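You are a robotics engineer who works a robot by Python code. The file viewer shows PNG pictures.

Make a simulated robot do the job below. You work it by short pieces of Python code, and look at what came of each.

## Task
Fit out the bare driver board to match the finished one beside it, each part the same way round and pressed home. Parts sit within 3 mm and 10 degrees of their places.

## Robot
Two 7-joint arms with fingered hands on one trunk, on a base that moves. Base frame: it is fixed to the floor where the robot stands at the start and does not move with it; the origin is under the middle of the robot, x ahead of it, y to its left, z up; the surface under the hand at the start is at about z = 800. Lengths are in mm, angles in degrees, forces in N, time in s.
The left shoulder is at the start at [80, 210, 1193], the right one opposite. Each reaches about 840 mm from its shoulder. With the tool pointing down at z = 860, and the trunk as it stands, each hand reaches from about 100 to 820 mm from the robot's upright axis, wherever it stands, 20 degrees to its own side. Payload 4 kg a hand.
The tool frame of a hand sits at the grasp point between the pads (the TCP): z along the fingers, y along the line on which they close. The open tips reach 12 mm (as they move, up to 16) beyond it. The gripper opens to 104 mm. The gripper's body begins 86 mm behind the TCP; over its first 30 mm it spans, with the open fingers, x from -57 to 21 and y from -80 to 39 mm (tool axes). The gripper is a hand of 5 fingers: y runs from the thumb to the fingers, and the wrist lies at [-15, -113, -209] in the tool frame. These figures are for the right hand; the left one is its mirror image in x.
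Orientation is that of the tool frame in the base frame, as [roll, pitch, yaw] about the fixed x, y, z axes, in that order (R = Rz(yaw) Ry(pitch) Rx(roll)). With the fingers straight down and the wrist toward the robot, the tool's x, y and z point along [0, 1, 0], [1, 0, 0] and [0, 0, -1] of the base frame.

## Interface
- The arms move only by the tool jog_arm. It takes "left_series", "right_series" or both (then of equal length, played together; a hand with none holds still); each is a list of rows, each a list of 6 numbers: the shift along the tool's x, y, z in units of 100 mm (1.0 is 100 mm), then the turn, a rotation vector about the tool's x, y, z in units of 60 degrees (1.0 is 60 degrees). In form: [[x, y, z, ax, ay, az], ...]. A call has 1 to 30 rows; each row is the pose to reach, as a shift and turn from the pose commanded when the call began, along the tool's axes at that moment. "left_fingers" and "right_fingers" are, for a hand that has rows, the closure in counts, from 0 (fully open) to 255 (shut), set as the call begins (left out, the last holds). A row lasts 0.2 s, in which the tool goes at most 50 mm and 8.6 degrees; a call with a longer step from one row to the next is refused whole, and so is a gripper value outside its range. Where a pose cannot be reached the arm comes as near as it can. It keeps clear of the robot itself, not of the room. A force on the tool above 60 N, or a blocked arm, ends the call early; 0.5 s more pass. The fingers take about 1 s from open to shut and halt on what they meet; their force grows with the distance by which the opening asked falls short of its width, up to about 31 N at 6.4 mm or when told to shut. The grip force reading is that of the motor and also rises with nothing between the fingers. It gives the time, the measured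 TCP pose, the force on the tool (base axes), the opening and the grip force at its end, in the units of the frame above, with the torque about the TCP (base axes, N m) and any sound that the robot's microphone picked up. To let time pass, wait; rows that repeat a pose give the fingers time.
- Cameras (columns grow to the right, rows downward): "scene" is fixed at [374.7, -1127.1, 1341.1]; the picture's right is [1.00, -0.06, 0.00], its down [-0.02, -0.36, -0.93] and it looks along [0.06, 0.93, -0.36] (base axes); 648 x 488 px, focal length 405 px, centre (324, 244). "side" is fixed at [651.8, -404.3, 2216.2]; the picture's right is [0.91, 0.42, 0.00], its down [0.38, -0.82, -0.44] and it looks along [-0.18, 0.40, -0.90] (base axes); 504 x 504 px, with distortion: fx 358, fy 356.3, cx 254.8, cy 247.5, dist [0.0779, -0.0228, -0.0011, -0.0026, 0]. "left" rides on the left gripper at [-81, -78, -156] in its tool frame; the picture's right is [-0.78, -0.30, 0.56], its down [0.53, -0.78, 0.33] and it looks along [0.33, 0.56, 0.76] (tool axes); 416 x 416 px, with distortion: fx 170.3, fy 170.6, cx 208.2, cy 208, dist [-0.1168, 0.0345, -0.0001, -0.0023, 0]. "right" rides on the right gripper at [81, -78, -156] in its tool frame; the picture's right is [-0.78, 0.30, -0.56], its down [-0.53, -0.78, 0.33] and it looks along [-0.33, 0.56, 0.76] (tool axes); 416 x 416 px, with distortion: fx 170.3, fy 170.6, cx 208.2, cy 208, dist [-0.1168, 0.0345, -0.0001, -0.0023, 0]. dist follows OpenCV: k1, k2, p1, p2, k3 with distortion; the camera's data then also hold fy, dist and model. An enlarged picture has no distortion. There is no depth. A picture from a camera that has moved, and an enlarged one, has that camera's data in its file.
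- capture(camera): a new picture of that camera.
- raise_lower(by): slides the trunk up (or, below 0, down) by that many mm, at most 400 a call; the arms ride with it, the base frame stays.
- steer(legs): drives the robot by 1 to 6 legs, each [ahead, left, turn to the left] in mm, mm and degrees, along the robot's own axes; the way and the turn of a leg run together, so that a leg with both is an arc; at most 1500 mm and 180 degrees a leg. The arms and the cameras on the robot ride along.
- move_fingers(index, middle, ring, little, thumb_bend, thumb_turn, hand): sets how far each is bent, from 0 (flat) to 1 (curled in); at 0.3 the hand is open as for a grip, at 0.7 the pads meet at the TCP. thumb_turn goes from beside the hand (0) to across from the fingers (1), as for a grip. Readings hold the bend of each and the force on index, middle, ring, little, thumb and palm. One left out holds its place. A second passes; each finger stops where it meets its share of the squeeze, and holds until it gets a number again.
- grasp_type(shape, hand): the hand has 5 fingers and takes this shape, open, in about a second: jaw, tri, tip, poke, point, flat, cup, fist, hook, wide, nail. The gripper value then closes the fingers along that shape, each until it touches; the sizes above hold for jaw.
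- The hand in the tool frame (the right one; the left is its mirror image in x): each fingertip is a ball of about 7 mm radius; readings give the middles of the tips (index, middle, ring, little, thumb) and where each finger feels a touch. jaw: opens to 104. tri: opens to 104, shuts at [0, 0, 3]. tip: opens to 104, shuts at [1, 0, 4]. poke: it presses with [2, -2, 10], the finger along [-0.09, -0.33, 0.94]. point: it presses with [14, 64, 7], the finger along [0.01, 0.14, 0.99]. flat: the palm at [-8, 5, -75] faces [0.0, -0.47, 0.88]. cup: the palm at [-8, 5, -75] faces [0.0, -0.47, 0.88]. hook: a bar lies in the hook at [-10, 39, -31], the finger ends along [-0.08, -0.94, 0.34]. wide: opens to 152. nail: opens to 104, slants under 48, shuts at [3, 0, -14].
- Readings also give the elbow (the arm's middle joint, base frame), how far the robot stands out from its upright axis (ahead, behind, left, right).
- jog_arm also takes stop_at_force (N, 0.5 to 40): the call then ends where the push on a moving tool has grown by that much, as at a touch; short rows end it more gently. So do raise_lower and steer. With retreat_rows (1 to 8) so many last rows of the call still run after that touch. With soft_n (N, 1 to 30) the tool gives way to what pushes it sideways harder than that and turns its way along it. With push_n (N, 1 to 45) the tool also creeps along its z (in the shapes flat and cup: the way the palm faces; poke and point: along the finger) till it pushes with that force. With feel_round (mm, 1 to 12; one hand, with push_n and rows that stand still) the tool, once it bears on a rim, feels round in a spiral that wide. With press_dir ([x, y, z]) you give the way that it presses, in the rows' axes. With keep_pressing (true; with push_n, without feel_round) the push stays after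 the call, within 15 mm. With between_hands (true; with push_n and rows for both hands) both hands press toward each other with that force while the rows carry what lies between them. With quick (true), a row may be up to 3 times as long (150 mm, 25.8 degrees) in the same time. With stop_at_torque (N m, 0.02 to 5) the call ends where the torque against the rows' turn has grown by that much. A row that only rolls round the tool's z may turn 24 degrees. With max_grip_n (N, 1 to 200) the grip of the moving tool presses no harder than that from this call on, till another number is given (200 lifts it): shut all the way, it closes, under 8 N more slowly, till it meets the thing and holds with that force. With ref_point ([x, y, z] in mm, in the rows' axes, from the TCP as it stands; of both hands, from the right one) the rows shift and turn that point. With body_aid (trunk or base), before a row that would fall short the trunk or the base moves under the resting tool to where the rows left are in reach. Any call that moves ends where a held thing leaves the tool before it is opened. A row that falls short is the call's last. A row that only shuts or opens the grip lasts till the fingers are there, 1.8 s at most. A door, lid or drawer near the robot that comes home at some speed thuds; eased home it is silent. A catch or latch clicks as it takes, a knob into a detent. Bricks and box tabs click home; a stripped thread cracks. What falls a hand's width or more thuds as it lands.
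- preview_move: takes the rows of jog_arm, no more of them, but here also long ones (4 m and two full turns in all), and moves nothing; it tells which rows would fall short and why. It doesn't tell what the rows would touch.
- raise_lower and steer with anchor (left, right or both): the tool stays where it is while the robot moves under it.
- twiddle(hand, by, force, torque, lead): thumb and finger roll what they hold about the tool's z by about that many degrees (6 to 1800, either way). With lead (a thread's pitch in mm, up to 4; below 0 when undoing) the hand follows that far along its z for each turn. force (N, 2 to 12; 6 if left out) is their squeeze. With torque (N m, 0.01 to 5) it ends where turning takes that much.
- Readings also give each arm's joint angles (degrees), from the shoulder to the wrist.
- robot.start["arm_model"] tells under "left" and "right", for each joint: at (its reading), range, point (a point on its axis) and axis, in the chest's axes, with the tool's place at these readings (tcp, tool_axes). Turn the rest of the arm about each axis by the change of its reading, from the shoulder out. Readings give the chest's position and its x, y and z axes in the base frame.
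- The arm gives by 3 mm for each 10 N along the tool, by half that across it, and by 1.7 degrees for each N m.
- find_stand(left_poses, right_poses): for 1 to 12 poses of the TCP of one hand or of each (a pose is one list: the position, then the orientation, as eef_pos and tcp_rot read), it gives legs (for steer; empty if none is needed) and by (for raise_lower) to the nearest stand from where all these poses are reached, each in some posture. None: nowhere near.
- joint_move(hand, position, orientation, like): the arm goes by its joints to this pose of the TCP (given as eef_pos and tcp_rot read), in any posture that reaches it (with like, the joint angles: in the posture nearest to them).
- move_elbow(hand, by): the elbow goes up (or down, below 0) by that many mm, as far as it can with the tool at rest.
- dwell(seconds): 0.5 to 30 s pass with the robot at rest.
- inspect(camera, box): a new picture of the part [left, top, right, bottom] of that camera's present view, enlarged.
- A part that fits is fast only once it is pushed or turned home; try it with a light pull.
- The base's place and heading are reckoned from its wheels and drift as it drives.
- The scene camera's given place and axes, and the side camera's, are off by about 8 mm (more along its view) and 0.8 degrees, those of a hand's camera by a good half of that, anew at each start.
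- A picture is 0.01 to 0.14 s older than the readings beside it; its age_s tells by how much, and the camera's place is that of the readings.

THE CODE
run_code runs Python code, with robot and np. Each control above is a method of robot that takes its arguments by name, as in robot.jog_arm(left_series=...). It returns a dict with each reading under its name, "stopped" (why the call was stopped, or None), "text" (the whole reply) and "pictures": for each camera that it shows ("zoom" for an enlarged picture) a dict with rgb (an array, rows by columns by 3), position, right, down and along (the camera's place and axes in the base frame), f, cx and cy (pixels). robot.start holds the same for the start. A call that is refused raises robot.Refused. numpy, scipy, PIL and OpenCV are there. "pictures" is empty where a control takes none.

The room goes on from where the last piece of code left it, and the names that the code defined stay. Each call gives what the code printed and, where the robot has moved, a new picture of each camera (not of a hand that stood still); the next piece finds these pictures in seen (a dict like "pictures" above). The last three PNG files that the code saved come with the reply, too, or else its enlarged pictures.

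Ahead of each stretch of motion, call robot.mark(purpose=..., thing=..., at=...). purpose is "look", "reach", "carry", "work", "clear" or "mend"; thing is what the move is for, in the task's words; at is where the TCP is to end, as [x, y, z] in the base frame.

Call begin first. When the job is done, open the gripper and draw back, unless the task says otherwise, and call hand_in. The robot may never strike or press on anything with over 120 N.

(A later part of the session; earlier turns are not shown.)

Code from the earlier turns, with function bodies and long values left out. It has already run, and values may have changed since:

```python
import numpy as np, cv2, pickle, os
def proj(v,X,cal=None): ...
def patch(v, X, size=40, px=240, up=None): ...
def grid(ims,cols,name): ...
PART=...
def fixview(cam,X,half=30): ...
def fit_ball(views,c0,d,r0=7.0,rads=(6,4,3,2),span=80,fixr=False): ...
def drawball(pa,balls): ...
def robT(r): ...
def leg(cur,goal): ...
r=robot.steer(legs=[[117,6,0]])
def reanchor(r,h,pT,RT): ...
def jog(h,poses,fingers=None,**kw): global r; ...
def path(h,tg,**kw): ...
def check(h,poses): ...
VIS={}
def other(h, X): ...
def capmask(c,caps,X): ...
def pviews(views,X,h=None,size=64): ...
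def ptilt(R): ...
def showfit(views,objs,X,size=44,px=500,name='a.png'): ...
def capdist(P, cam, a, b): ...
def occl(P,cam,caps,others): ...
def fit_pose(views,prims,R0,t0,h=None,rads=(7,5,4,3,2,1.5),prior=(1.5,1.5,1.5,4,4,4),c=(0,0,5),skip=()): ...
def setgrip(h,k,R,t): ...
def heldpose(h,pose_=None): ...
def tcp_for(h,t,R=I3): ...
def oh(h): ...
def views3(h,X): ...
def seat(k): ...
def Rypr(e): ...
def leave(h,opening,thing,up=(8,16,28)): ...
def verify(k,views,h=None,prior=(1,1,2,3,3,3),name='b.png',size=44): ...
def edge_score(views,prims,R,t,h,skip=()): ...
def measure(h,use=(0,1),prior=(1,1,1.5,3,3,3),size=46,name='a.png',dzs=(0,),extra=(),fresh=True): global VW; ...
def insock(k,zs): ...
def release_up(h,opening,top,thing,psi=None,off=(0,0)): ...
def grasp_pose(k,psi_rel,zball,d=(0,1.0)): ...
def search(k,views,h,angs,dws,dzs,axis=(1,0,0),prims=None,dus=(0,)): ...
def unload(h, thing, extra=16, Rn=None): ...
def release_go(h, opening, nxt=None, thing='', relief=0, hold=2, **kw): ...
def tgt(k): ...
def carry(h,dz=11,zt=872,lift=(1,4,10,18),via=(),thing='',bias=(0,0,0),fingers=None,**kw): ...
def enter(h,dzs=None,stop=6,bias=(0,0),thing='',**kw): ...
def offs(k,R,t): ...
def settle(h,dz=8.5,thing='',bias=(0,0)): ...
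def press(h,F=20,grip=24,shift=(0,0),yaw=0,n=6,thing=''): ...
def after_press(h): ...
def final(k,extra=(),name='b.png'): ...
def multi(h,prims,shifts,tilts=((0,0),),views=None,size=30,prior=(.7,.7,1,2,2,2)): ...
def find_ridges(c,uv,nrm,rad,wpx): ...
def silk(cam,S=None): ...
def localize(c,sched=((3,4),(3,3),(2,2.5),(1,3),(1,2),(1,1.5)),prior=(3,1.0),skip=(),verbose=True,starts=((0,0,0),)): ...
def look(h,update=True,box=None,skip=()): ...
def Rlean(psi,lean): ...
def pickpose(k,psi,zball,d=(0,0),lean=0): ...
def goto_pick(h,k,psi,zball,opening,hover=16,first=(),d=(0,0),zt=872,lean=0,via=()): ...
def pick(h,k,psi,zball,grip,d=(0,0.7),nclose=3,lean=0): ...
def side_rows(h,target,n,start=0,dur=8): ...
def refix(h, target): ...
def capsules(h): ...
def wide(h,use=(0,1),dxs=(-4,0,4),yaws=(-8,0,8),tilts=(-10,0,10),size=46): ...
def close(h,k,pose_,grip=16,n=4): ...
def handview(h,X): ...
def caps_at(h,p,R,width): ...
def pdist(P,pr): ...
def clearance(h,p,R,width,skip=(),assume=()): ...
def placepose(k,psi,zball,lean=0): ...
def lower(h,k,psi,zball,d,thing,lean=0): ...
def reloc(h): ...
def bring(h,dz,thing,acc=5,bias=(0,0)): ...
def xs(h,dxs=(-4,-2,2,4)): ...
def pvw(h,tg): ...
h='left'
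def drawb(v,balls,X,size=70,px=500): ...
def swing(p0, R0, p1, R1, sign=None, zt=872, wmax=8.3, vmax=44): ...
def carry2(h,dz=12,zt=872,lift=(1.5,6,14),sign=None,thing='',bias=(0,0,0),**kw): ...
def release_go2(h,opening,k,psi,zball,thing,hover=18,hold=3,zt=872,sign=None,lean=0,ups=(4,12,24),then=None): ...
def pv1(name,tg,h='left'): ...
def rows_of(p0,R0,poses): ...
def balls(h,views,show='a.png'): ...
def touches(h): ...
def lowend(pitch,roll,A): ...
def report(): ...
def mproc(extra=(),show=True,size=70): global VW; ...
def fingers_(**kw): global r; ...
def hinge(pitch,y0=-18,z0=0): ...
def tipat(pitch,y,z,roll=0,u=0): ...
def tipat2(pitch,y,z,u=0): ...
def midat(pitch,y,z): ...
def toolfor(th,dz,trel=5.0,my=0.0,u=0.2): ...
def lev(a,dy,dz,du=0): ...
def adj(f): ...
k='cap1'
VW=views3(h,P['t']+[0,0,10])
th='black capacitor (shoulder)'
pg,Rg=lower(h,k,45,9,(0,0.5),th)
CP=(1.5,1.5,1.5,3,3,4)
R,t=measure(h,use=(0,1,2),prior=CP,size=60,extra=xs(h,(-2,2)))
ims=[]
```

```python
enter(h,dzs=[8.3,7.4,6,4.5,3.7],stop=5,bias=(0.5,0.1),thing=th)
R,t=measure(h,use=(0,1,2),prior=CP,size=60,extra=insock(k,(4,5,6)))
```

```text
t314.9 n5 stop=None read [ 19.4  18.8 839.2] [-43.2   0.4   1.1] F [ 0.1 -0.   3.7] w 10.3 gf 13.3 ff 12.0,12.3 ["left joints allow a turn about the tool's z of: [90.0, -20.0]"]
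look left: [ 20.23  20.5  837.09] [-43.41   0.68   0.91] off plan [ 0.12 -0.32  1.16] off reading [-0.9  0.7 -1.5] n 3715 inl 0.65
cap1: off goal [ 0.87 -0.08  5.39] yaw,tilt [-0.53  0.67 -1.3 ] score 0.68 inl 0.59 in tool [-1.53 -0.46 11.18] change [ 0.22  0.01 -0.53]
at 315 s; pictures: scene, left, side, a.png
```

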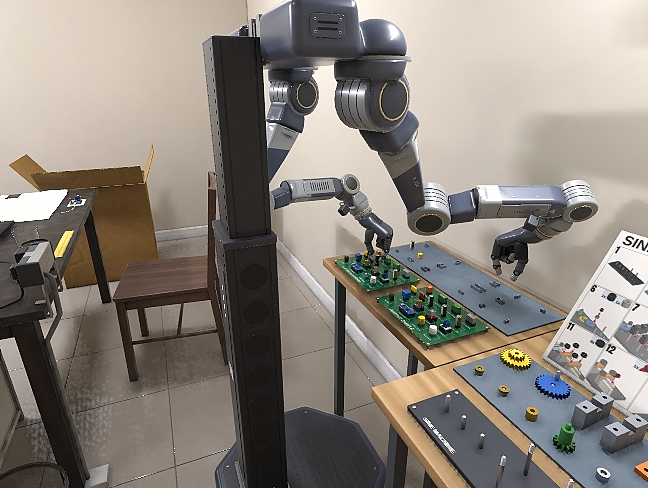

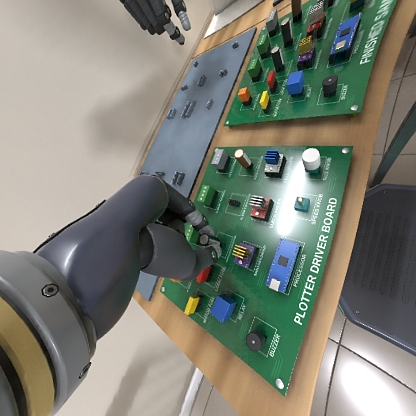

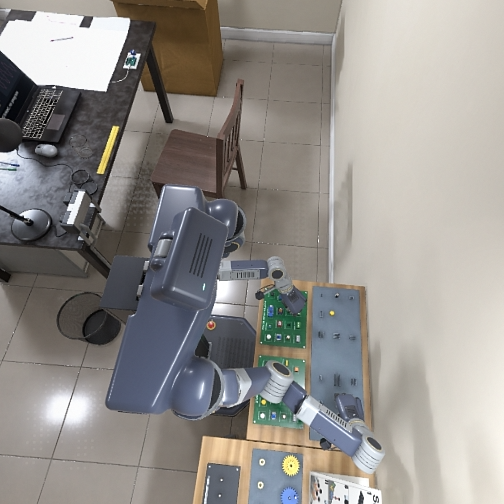

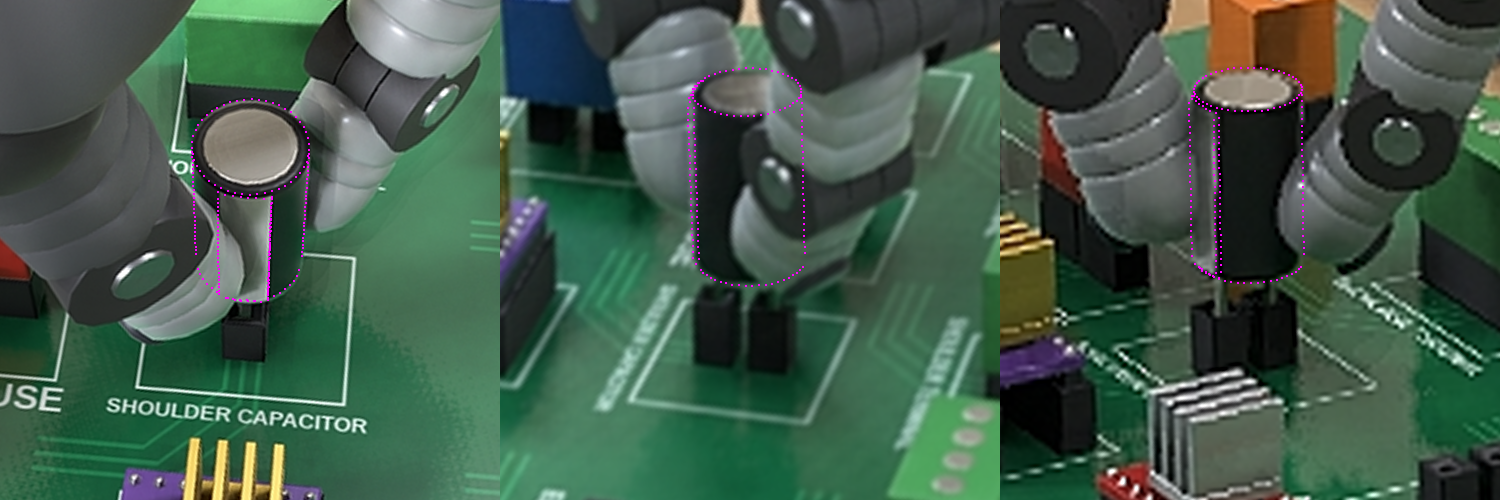

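```python
press(h,18,22,(-0.9,0.6),0,n=7,thing=th)
print(r.get('heard'))
R,t=measure(h,use=(0,1,2),prior=CP,size=60,extra=insock(k,(0,1,2)))
```

```text
t316.5 n7 stop=None read [ 19.1  18.4 831.1] [-43.2   0.5   1. ] F [-2.5  0.8 17.2] w 8.4 gf 21.7 ff 20.3,24.6 ["left joints allow a turn about the tool's z of: [100.0, -20.0]", 'heard: snap']
look left: [ 19.88  19.99 830.14] [-43.35   0.55   0.86] off plan [ 0.67 -1.43 -5.79] off reading [-0.9  0.6 -0.4] n 3537 inl 0.65
snap
cap1: off goal [ 1.08 -0.29 -0.96] yaw,tilt [-1.5   2.46  0.71] score 0.63 inl 0.58 in tool [-0.91 -0.29 10.59] change [ 0.62  0.17 -0.59]
at 317 s; pictures: scene, left, side, a.png
```

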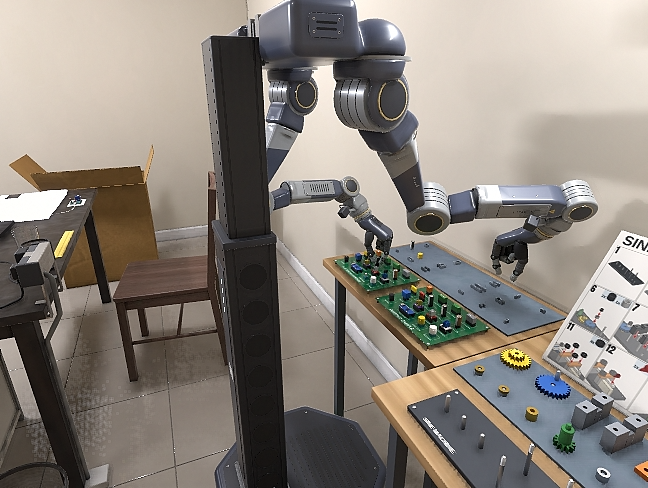

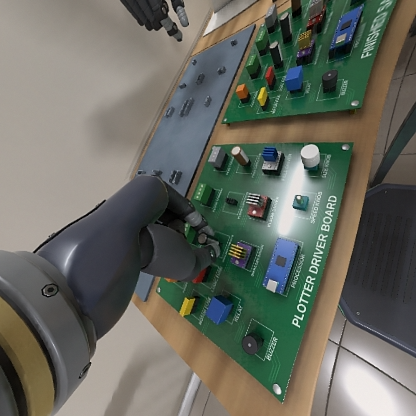

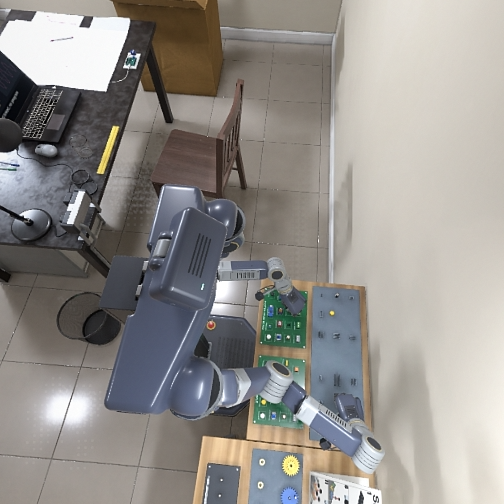

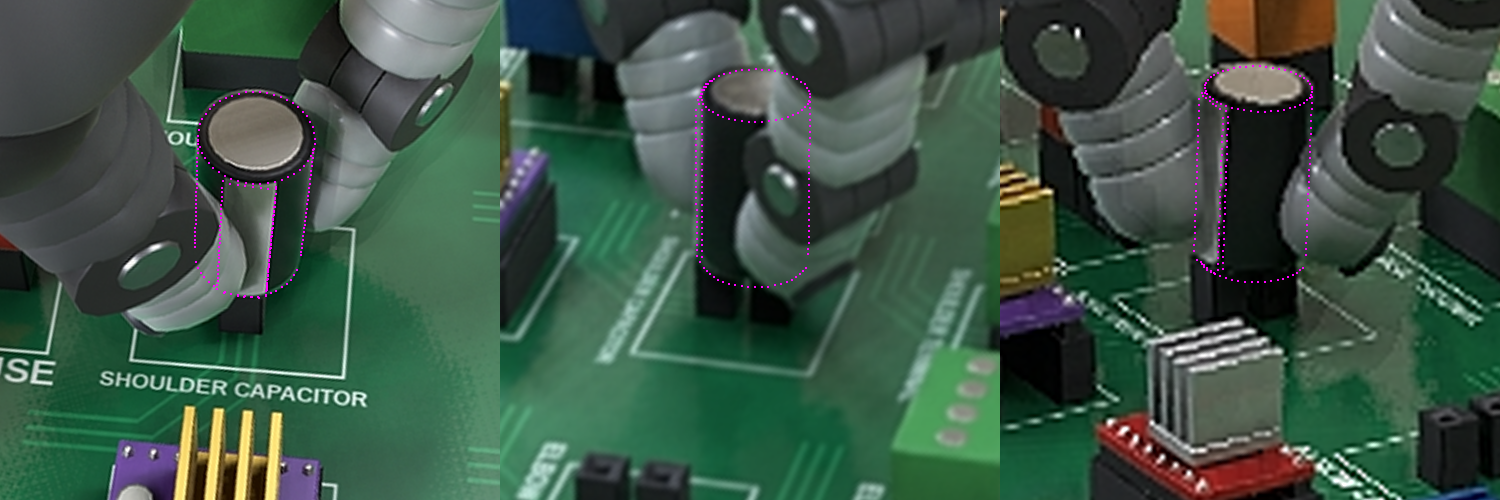

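```python
seat('cap1'); k='cap2'; th='black capacitor (elbow)'
release_go2(h,24,k,-58,9,th,hover=25,zt=876,ups=(4,14,28),then=[(205,105,826.7,-58),(205,105,876,-58),(18,-32,876,-58),(18,-32,832,-58)])
P=PART[k]; VW=views3(h,P['t']+[0,0,10])
R,t,inl,sd=fit_pose(pviews(VW,P['t']+[0,0,10],None,70),P['full'],P['R'],P['t'],h,prior=(1,1,1,3,3,4),skip=(k,),rads=(5,4,3,2,1.5)); print((t-P['t']).round(2),ptilt(R).round(2),inl,sd.round(2))
showfit(VW,[(P['full'],R,t)],t+[0,0,12],50,500); tfit=t
vs=final('cap1')
```

```text
t320.8 n16 stop=None read [204.8 102.8 855.4] [-57.8  -0.3   0.3] F [ 0.3 -0.3 -1.1] w 26.4 gf 0.0 ff 0.1,0.0 ["left joints allow a turn about the tool's z of: [120.0, -230.0]"]
look left: [205.99 103.41 854.45] [-58.08  -0.14   0.11] off plan [ 0.99 -1.59  2.75] off reading [-0.5 -0.4 -0.3] n 1315 inl 0.56
[ 0.24 -0.04  0.07] [ 1.23 -0.07 -1.12] 0.6213468869123253 [0.06 0.05 0.06 0.19 0.26 0.4 ]
cap1: moved [ 0.37  0.25 -0.63] yaw,tilt [ 0.08 -1.95  0.84] inl 0.65 sd [0.06 0.1  0.08 0.43 0.34 2.93]
at 321 s; pictures: scene, left, side, a.png, b.png
```

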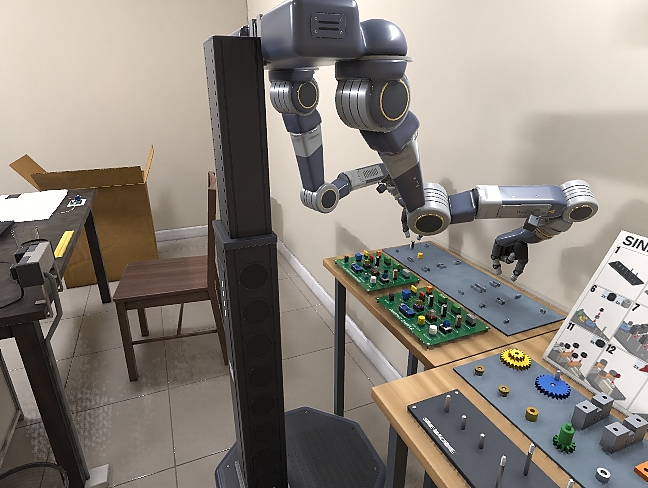

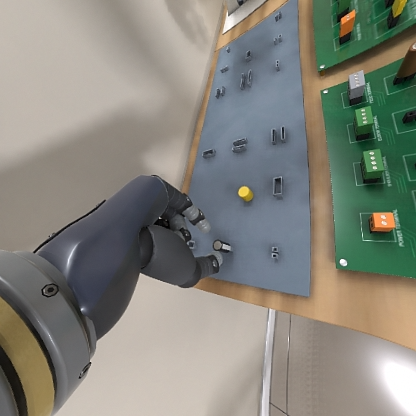

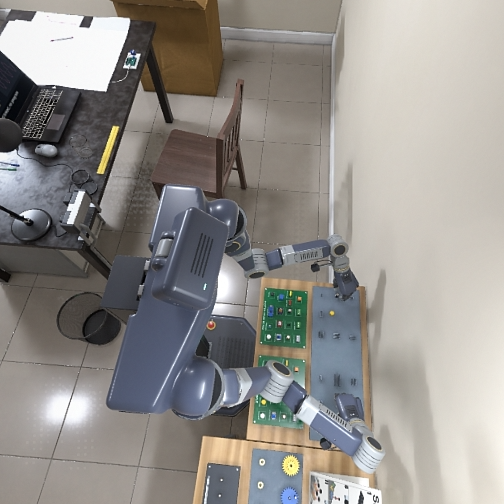

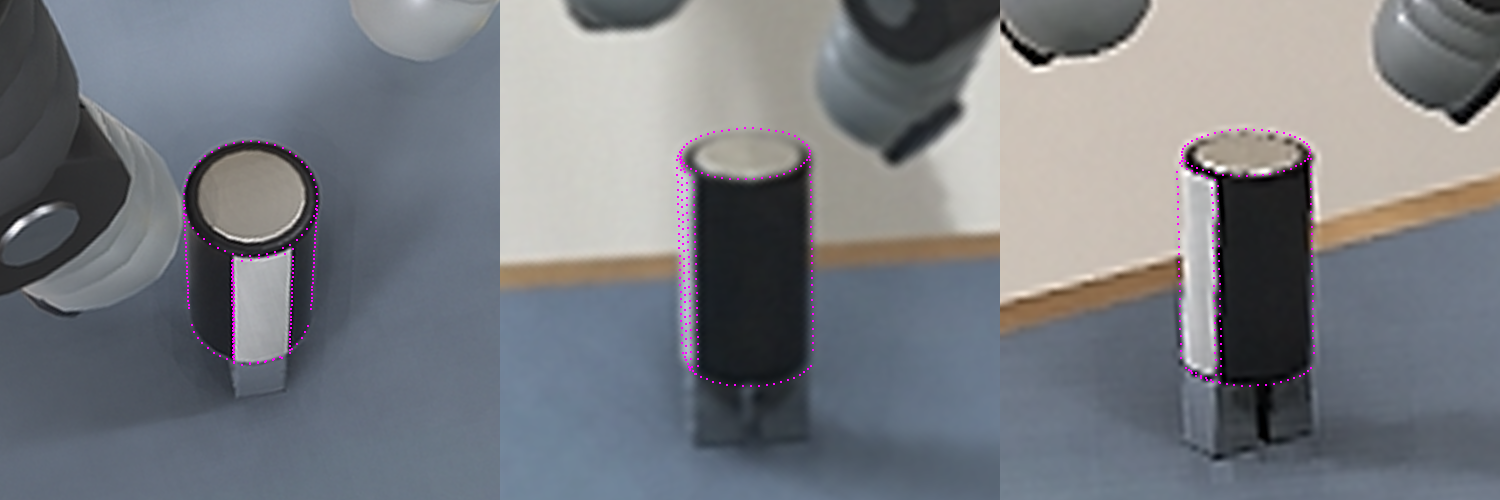

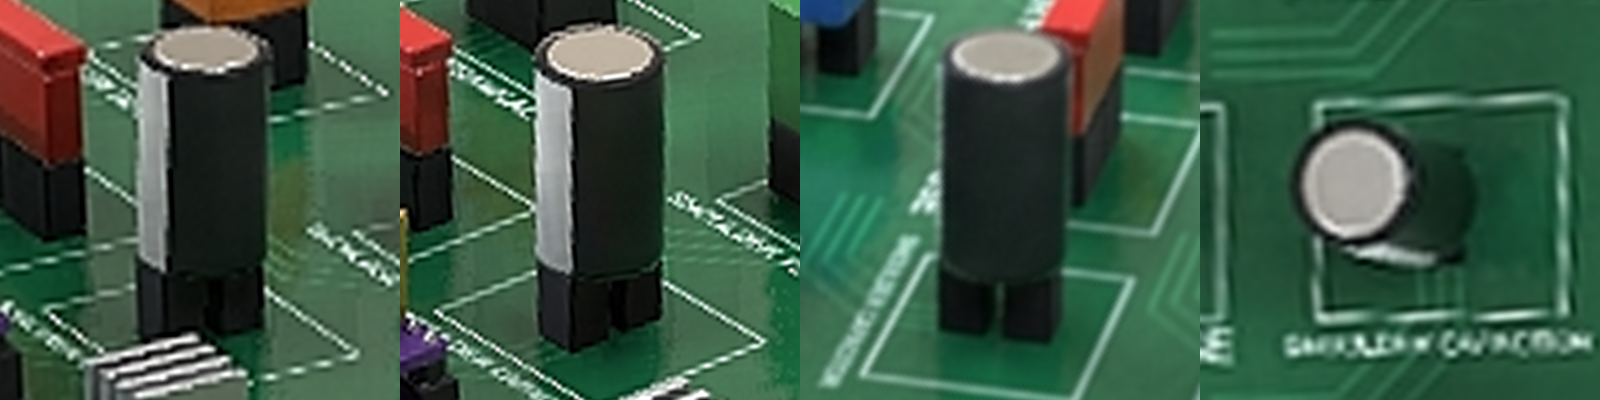

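```python
PART[k]['t']=PART[k]['t']+[0.1,0,0]
pg,Rg=lower(h,k,-58,9,(0,0.3),th)
e=VIS[h][1].T@(PART[k]['t']-VIS[h][0])
if abs(e[0])<1.2 and abs(e[1])<2:
    close(h,k,(pg,Rg),13)
    R,t=measure(h,use=(0,1,2),prior=CP,size=60)
g=PART[k]['goal']+[0,-270,0]
grid([patch(fixview('scene',g,50),g+[0,0,8],70,600),patch(fixview('side',g,50),g+[0,0,8],70,600)],2,'b.png')
```

```text
t322.1 n5 stop=None read [201.9 105.7 827.9] [-57.8  -0.3   0.2] F [-0.1 -0.5 -0.7] w 26.4 gf 0.1 ff 0.0,0.0 ["left joints allow a turn about the tool's z of: [110.0, -230.0]"]
look left: [204.75 105.16 826.47] [-58.1   -0.08   0.09] off plan [-0.5   0.41 -0.23] off reading [ 1.2 -1.6 -0.8] n 1072 inl 0.62
part in tool [ 0.19  0.3  12.17] [0.8, 18.6, 4.4] [0.0, -19.8, 3.4]
t323.4 n4 stop=None read [204.2 104.5 826.7] [-57.8  -0.3   0.3] F [-0.9  0.6 -0.7] w 9.7 gf 13.2 ff 7.6,7.5 ["left joints allow a turn about the tool's z of: [110.0, -230.0]"]
look left: [205.38 104.43 825.86] [-58.08  -0.08   0.14] off plan [ 0.12 -0.31 -0.84] off reading [-0.5 -1.1 -0.2] n 1056 inl 0.60
[-1.6, 9.8, 4.0] [-0.3, -12.8, 2.6] [[0.5, 5.8, 4.1], None, None, None, [1.1, -6.7, 2.6]]
cap2: off goal [187.93 137.08  -6.03] yaw,tilt [-5.5  -0.23 -1.83] score 0.71 inl 0.63 in tool [ 0.78 -0.28 11.39] change [ 0.74  0.37 -0.16]
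at 323 s; pictures: scene, left, side, a.png, b.png
```

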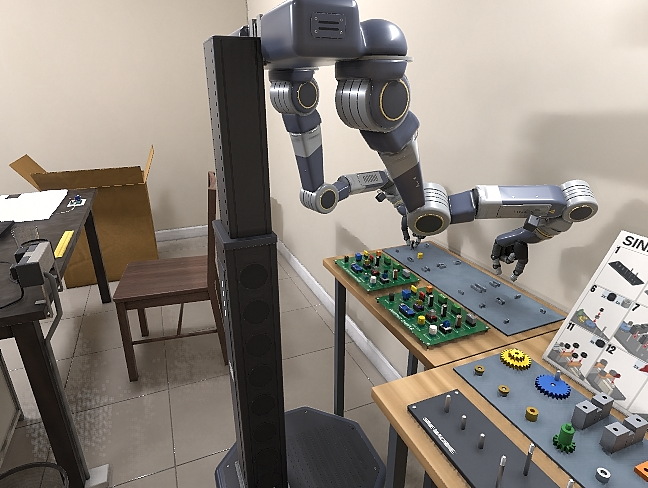

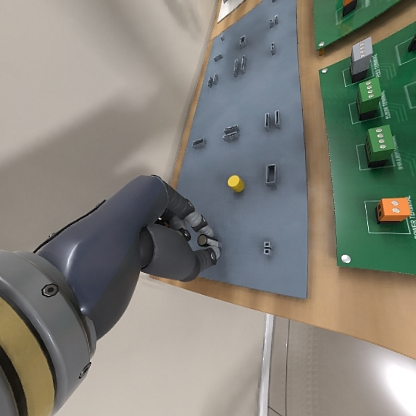

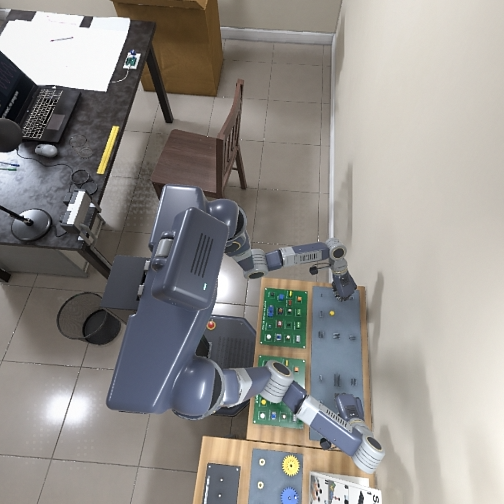

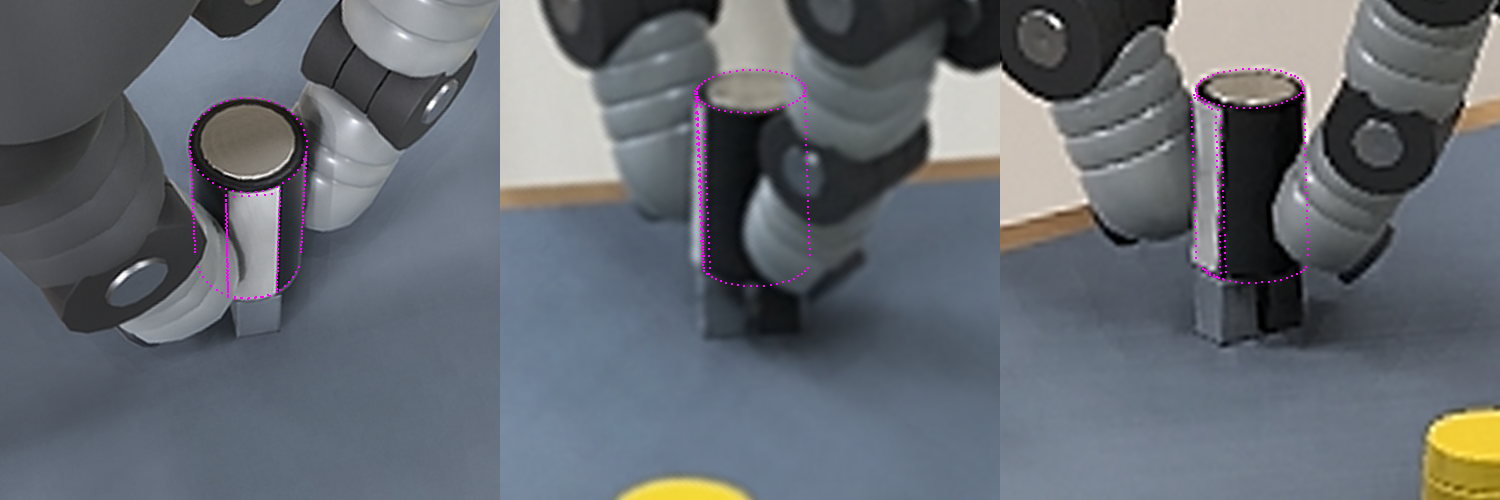

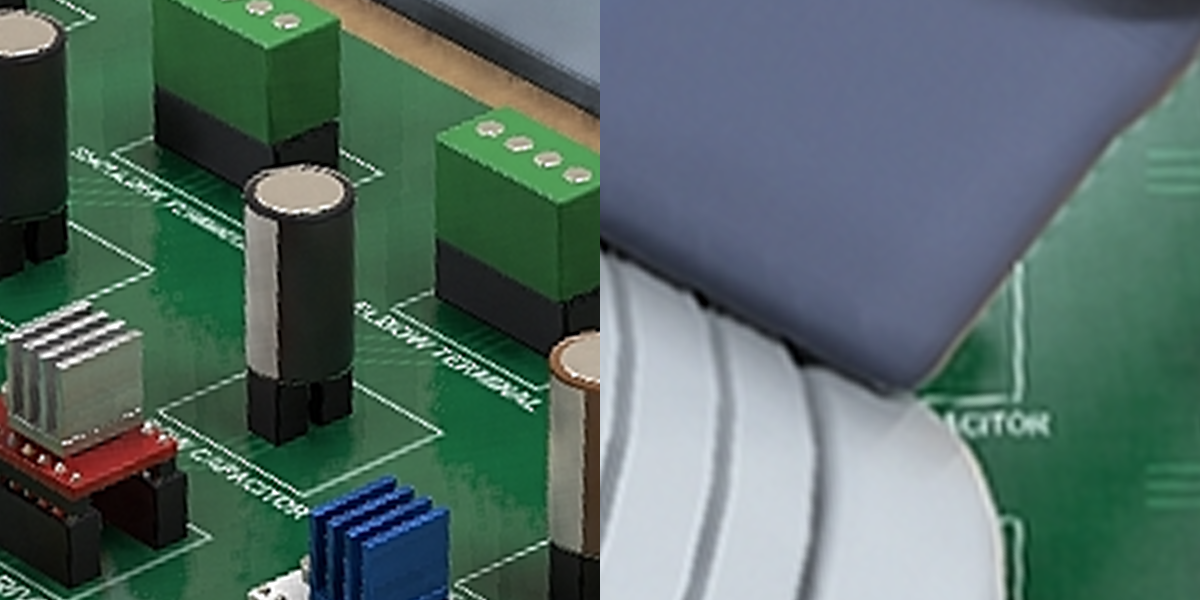

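```python
carry2(h,13,zt=878,lift=(1,6,14),thing=th)
R,t=measure(h,use=(0,1,2),prior=CP,size=60,extra=xs(h))
def pinview(k,R,t,px=3.5,size=24):
    ims=[]
    for v in VW:
        pv_=patch(v,(PART[k]['goal']+t)/2+[0,0,-1],size,500); im=pv_['rgb'].copy()
        for sx in(-1,1):
            for z in(-7,0):
                uv=proj(pv_,t+R@[sx*px,0,z]); cv2.circle(im,tuple(int(a) for a in uv),2,(255,0,255),-1)
            uv=proj(pv_,PART[k]['goal']+[sx*px,0,0]); cv2.circle(im,tuple(int(a) for a in uv),2,(0,255,255),-1)
        ims.append(im)
    grid(ims,3,'b.png')
pinview(k,R,t,size=28)
```

```text
t326.4 n13 stop=None read [ 17.3 -35.1 844.6] [-52.5   1.   -0.9] F [ 0.2 -0.2 -0.4] w 9.4 gf 6.1 ff 5.5,5.5 ["left joints allow a turn about the tool's z of: [90.0, -40.0]"]
look left: [ 18.   -33.52 843.99] [-52.73   1.16  -1.09] off plan [ 0.11 -0.81 -0.91] off reading [-1.   0.6 -0. ] n 4488 inl 0.68
[-0.3, 11.6, 3.8] [0.2, -11.2, 3.6]
cap2: off goal [ 0.58 -0.68 11.78] yaw,tilt [2.35 0.75 0.52] score 0.64 inl 0.55 in tool [ 1.2  -0.08 11.7 ] change [0.42 0.2  0.3 ]
at 326 s; pictures: scene, left, side, a.png, b.png
```

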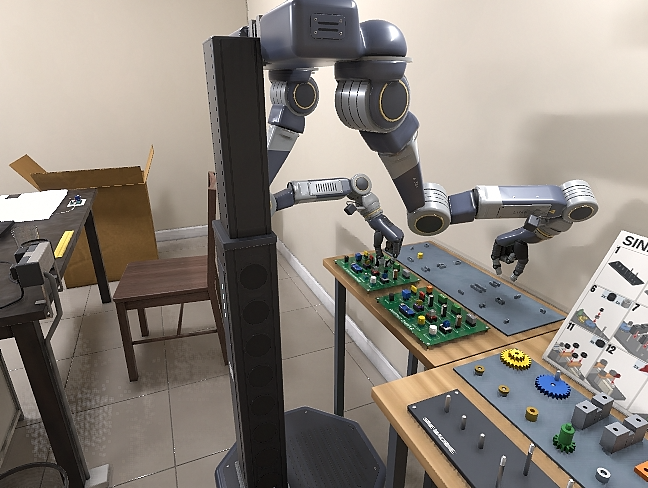

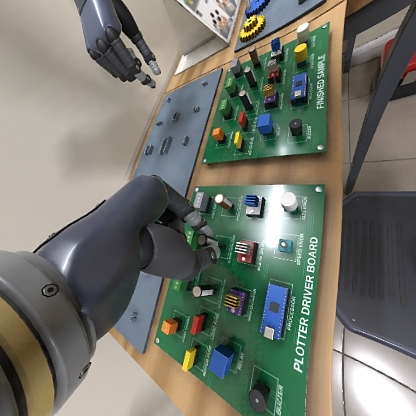

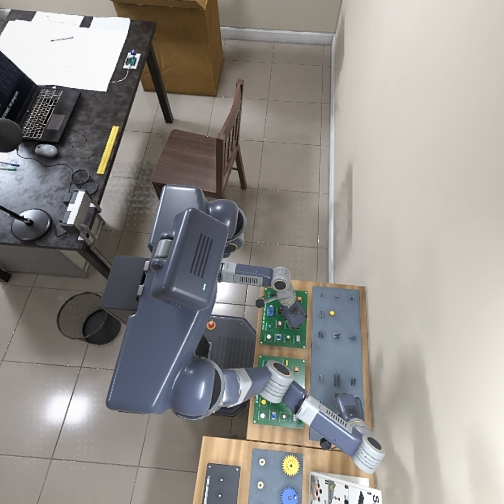

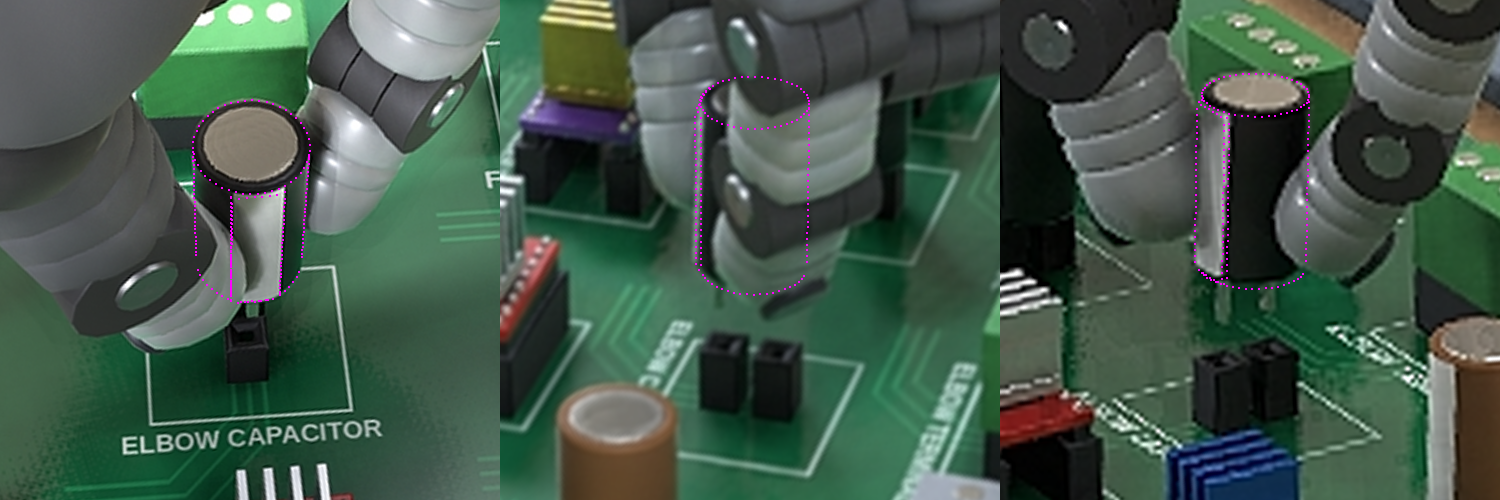

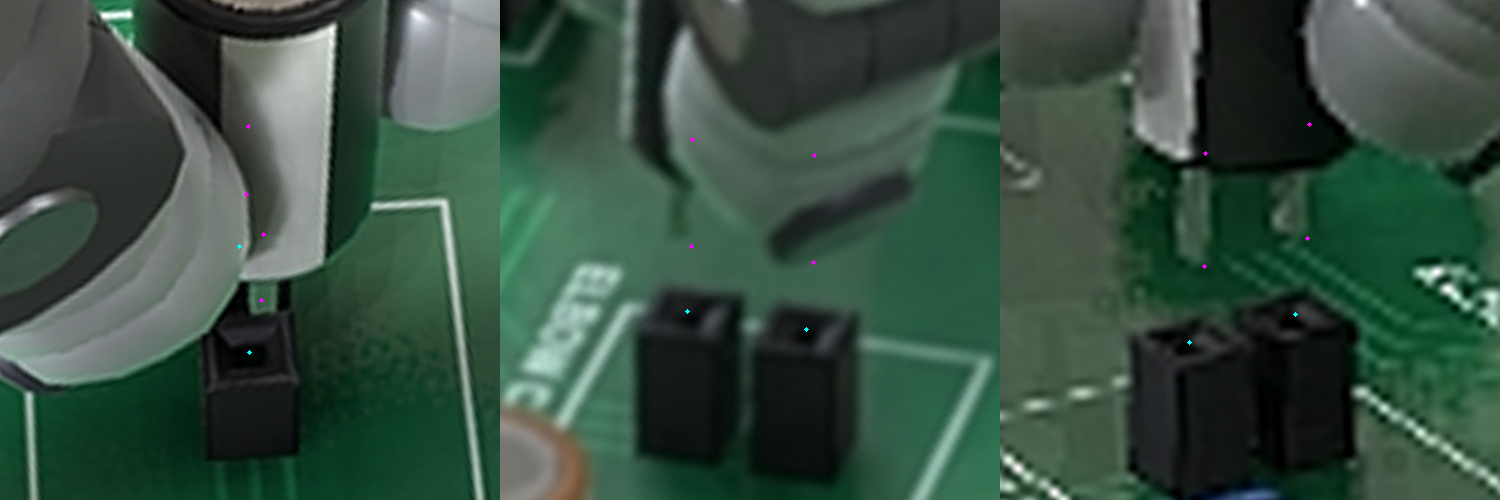

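```python
enter(h,dzs=[10.6,9.2,8.2,7.3,6,4.5,3.7],stop=5,bias=(0.6,-0.1),thing=th)
R,t=measure(h,use=(0,1,2),prior=CP,size=60,extra=insock(k,(4,5,6))); pinview(k,R,t,size=28)
```

```text
t328.3 n7 stop=None read [ 15.  -34.8 837.4] [-54.3   0.1  -1.3] F [ 0.6 -0.   1.7] w 9.5 gf 12.6 ff 9.1,8.8 ["left joints allow a turn about the tool's z of: [220.0, -40.0]"]
look left: [ 17.02 -32.94 837.12] [-54.6    0.28  -1.57] off plan [-0.86 -0.18  1.21] off reading [0.3 0.9 0.3] n 4494 inl 0.67
cap2: off goal [ 0.31 -0.18  5.03] yaw,tilt [-0.55  1.12 -1.1 ] score 0.63 inl 0.54 in tool [ 1.81  0.18 11.55] change [ 0.61  0.26 -0.15]
at 328 s; pictures: scene, left, side, a.png, b.png
```

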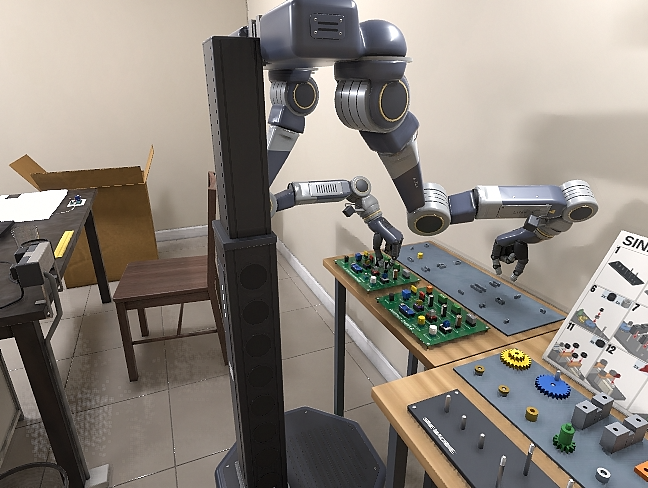

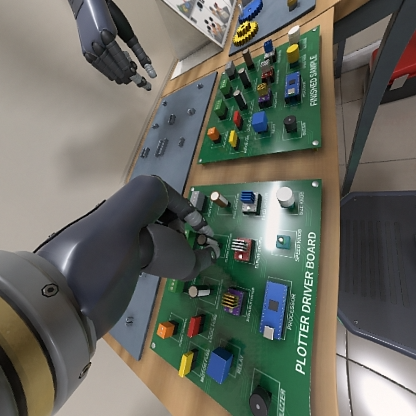

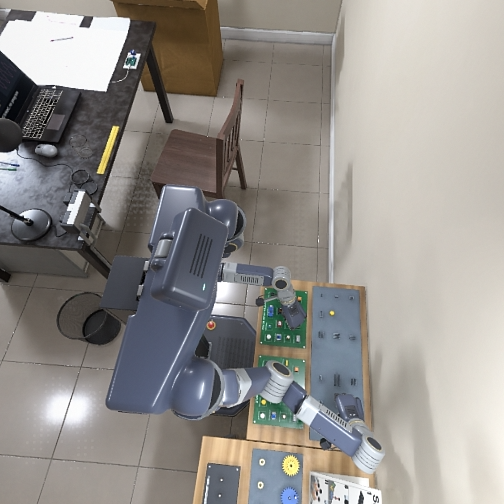

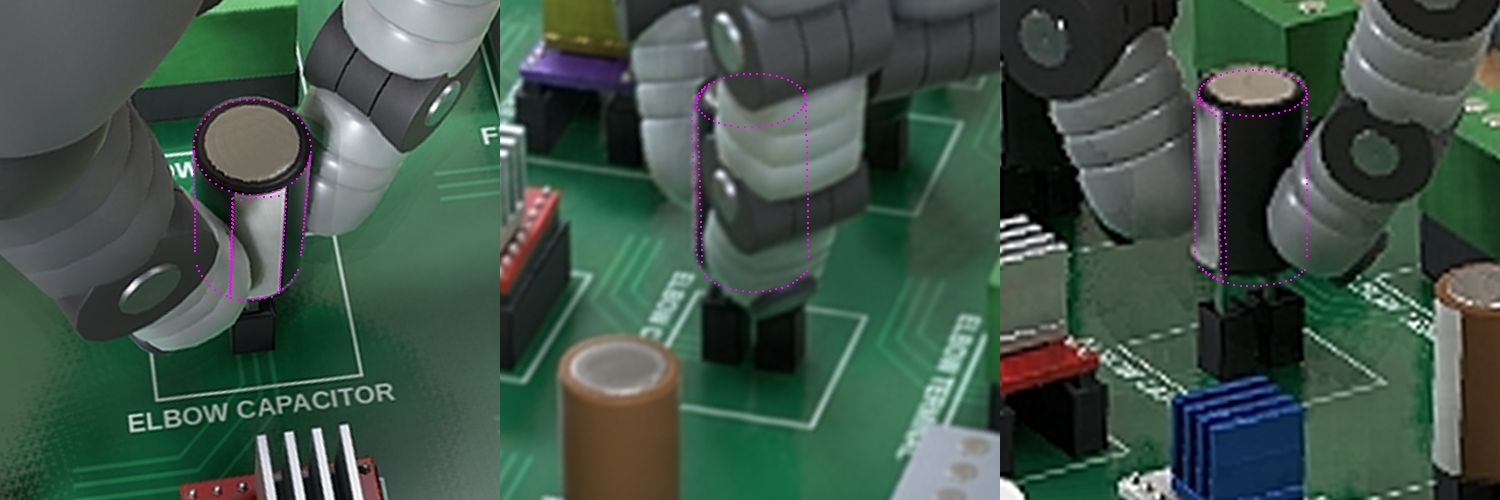

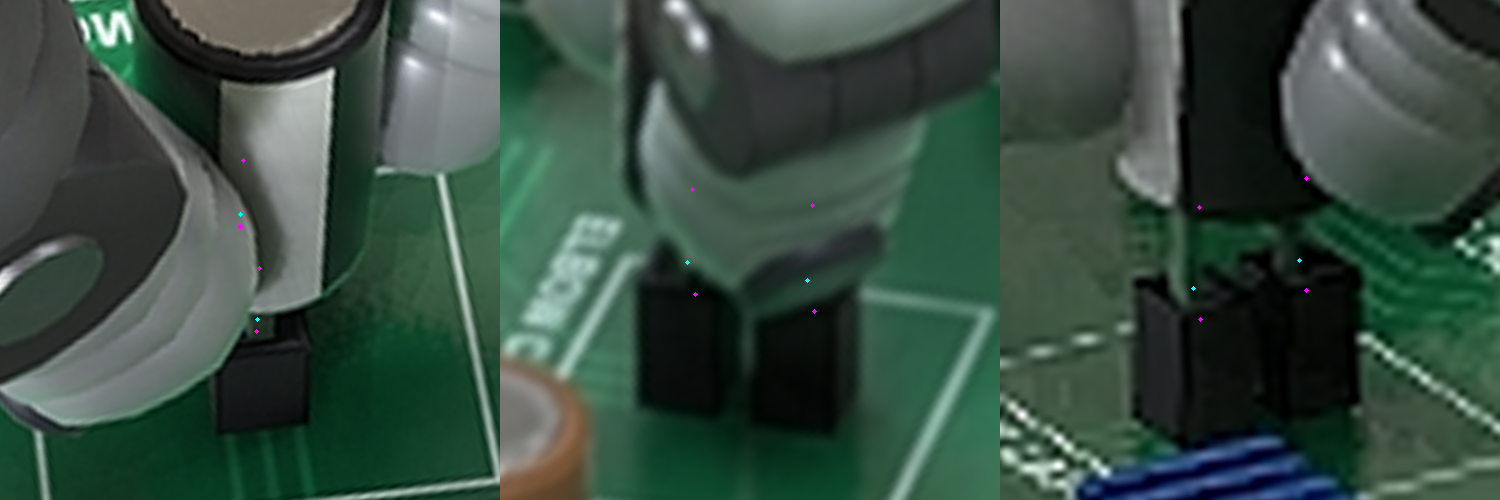

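```python
press(h,18,22,(0.4,0.7),0,n=8,thing=th)
print(r.get('heard'))
R,t=measure(h,use=(0,1,2),prior=CP,size=60,extra=insock(k,(0,1,2)))
```

```text
t330.1 n8 stop=None read [ 18.  -34.9 830.9] [-54.3  -0.1  -1.3] F [-4.   2.5 17.6] w 9.2 gf 21.8 ff 19.9,24.8 ["left joints allow a turn about the tool's z of: [220.0, -40.0]", 'heard: snap']
look left: [ 17.9  -33.06 828.92] [-54.47  -0.06  -1.43] off plan [-0.39 -0.99 -7.  ] off reading [-1.8  0.9 -1.4] n 4058 inl 0.67
snap
cap2: off goal [ 0.48  0.54 -0.64] yaw,tilt [5.13 2.47 0.85] score 0.59 inl 0.51 in tool [ 1.63 -0.97  9.01] change [-0.17 -1.15 -2.53]
at 330 s; pictures: scene, left, side, a.png
```

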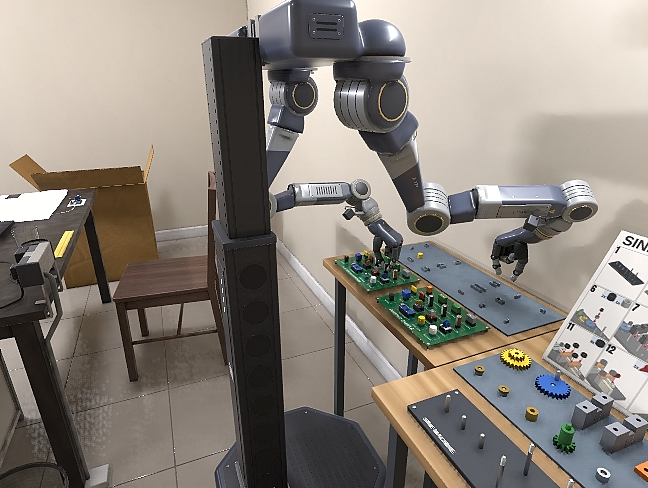

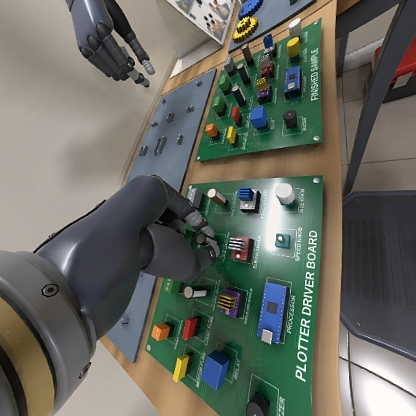

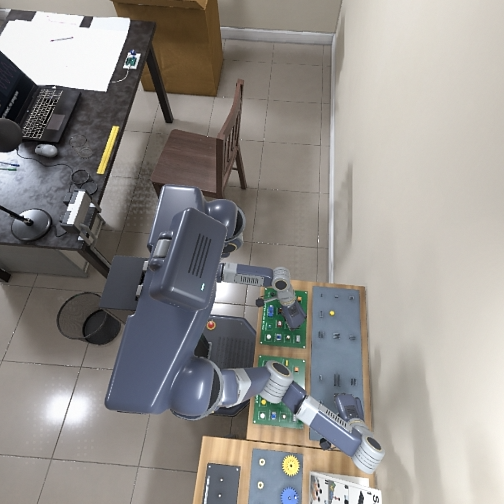

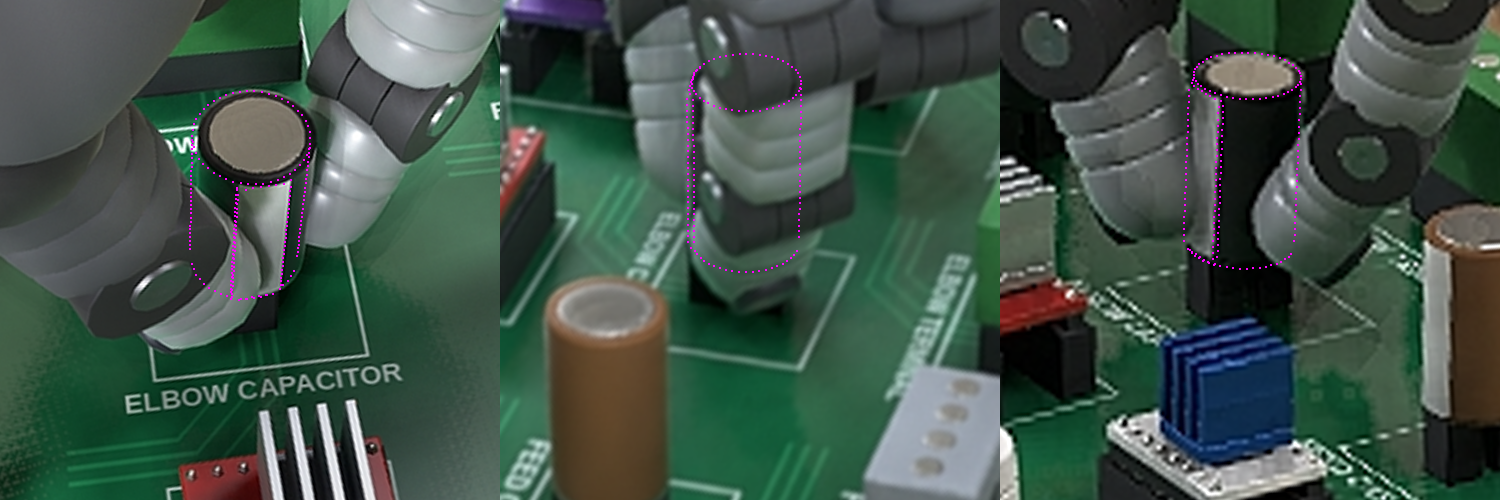

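```python
seat('cap2'); k='k_y'; th='yellow speed knob'
for psi in(-70,-60,-45,-30,-15,0): 
    p,R=placepose(k,psi,10); print(psi,clearance(h,p,R,27,skip=(k,)))
print(clearance(h,VIS[h][0],VIS[h][1],27,skip=('cap2',)))
release_go2(h,27,k,-45,10,th,hover=20,zt=876,ups=(4,14,28),then=[(186.7,31.7,819.3,-45),(186.7,31.7,878,-45),(-56,-45,878,-45),(-56,-45,833,-45)])
P=PART[k]; VW=views3(h,P['t']+[0,0,8])
R,t,inl,sd=fit_pose(pviews(VW,P['t']+[0,0,8],None,70),P['prims'],P['R'],P['t'],h,prior=(1,1,1,1,1,0.01),skip=(k,),rads=(5,4,3,2,1.5)); print((t-P['t']).round(2),ptilt(R).round(2),inl,sd.round(2))
showfit(VW,[(P['prims'],R,t)],t+[0,0,8],40,500); tfit=t
vs=final('cap2')
g=PART[k]['goal']+[0,-270,8]
grid([patch(VW[0],t+[0,0,8],30,450),patch(fixview('scene',g),g,30,450),patch(fixview('side',g),g,30,450),patch(fixview('side',t),t+[0,0,8],30,450)],4,'c.png')
```

```text
-70 [(np.float64(4.2), 'k_w', (np.float64(-56.0), np.float64(-88.0))), (np.float64(11.1), 'proc', (np.float64(-56.0), np.float64(15.0))), (np.float64(12.4), 'sock', (np.float64(-56.0), np.float64(-88.0)))]
-60 [(np.float64(6.7), 'k_w', (np.float64(-56.0), np.float64(-88.0))), (np.float64(12.7), 'hs_b', (np.float64(-18.0), np.float64(-86.0))), (np.float64(12.7), 'proc', (np.float64(-56.0), np.float64(15.0)))]
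-45 [(np.float64(12.5), 'k_w', (np.float64(-56.0), np.float64(-88.0))), (np.float64(12.7), 'd_w', (np.float64(-18.0), np.float64(-84.0))), (np.float64(12.7), 'hs_b', (np.float64(-18.0), np.float64(-86.0)))]
-30 [(np.float64(10.2), 'd_r', (np.float64(-18.0), np.float64(-32.0))), (np.float64(10.5), 'hs_s', (np.float64(-18.0), np.float64(-34.0))), (np.float64(11.1), 'sock', (np.float64(-18.0), np.float64(-32.0)))]
-15 [(np.float64(3.9), 'hs_s', (np.float64(-18.0), np.float64(-34.0))), (np.float64(5.6), 'd_r', (np.float64(-18.0), np.float64(-32.0))), (np.float64(7.0), 'sock', (np.float64(-18.0), np.float64(-32.0)))]
0 [(np.float64(-0.1), 'hs_s', (np.float64(-18.0), np.float64(-34.0))), (np.float64(3.0), 'd_r', (np.float64(-18.0), np.float64(-32.0))), (np.float64(4.9), 'sock', (np.float64(-18.0), np.float64(-32.0)))]
[(np.float64(7.9), 'tg2', (np.float64(55.0), np.float64(-32.0))), (np.float64(8.0), 'd_r', (np.float64(-18.0), np.float64(-32.0))), (np.float64(8.0), 'sock', (np.float64(-18.0), np.float64(-32.0)))]
t333.4 n15 stop=None read [186.   31.6 840.4] [-44.5  -0.1   0.1] F [-0.2  0.8 -0.1] w 28.0 gf 0.1 ff 0.1,0.1 ["left joints allow a turn about the tool's z of: [150.0, -210.0]"]
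look left: [185.94  33.39 840.43] [-44.72   0.04  -0.18] off plan [-0.73  1.7   1.13] off reading [-1.7  0.8  0.6] n 1387 inl 0.66
[-0.15  0.14 -0.3 ] [-0.    0.7  -0.61] 0.6939058171745153 [0.05 0.04 0.05 0.27 0.29 0.01]
cap2: moved [ 0.29 -0.11 -0.51] yaw,tilt [ 3.87 -1.82 -0.68] inl 0.69 sd [0.06 0.1  0.08 0.41 0.33 1.88]
at 333 s; pictures: scene, left, side, a.png, b.png, c.png
```

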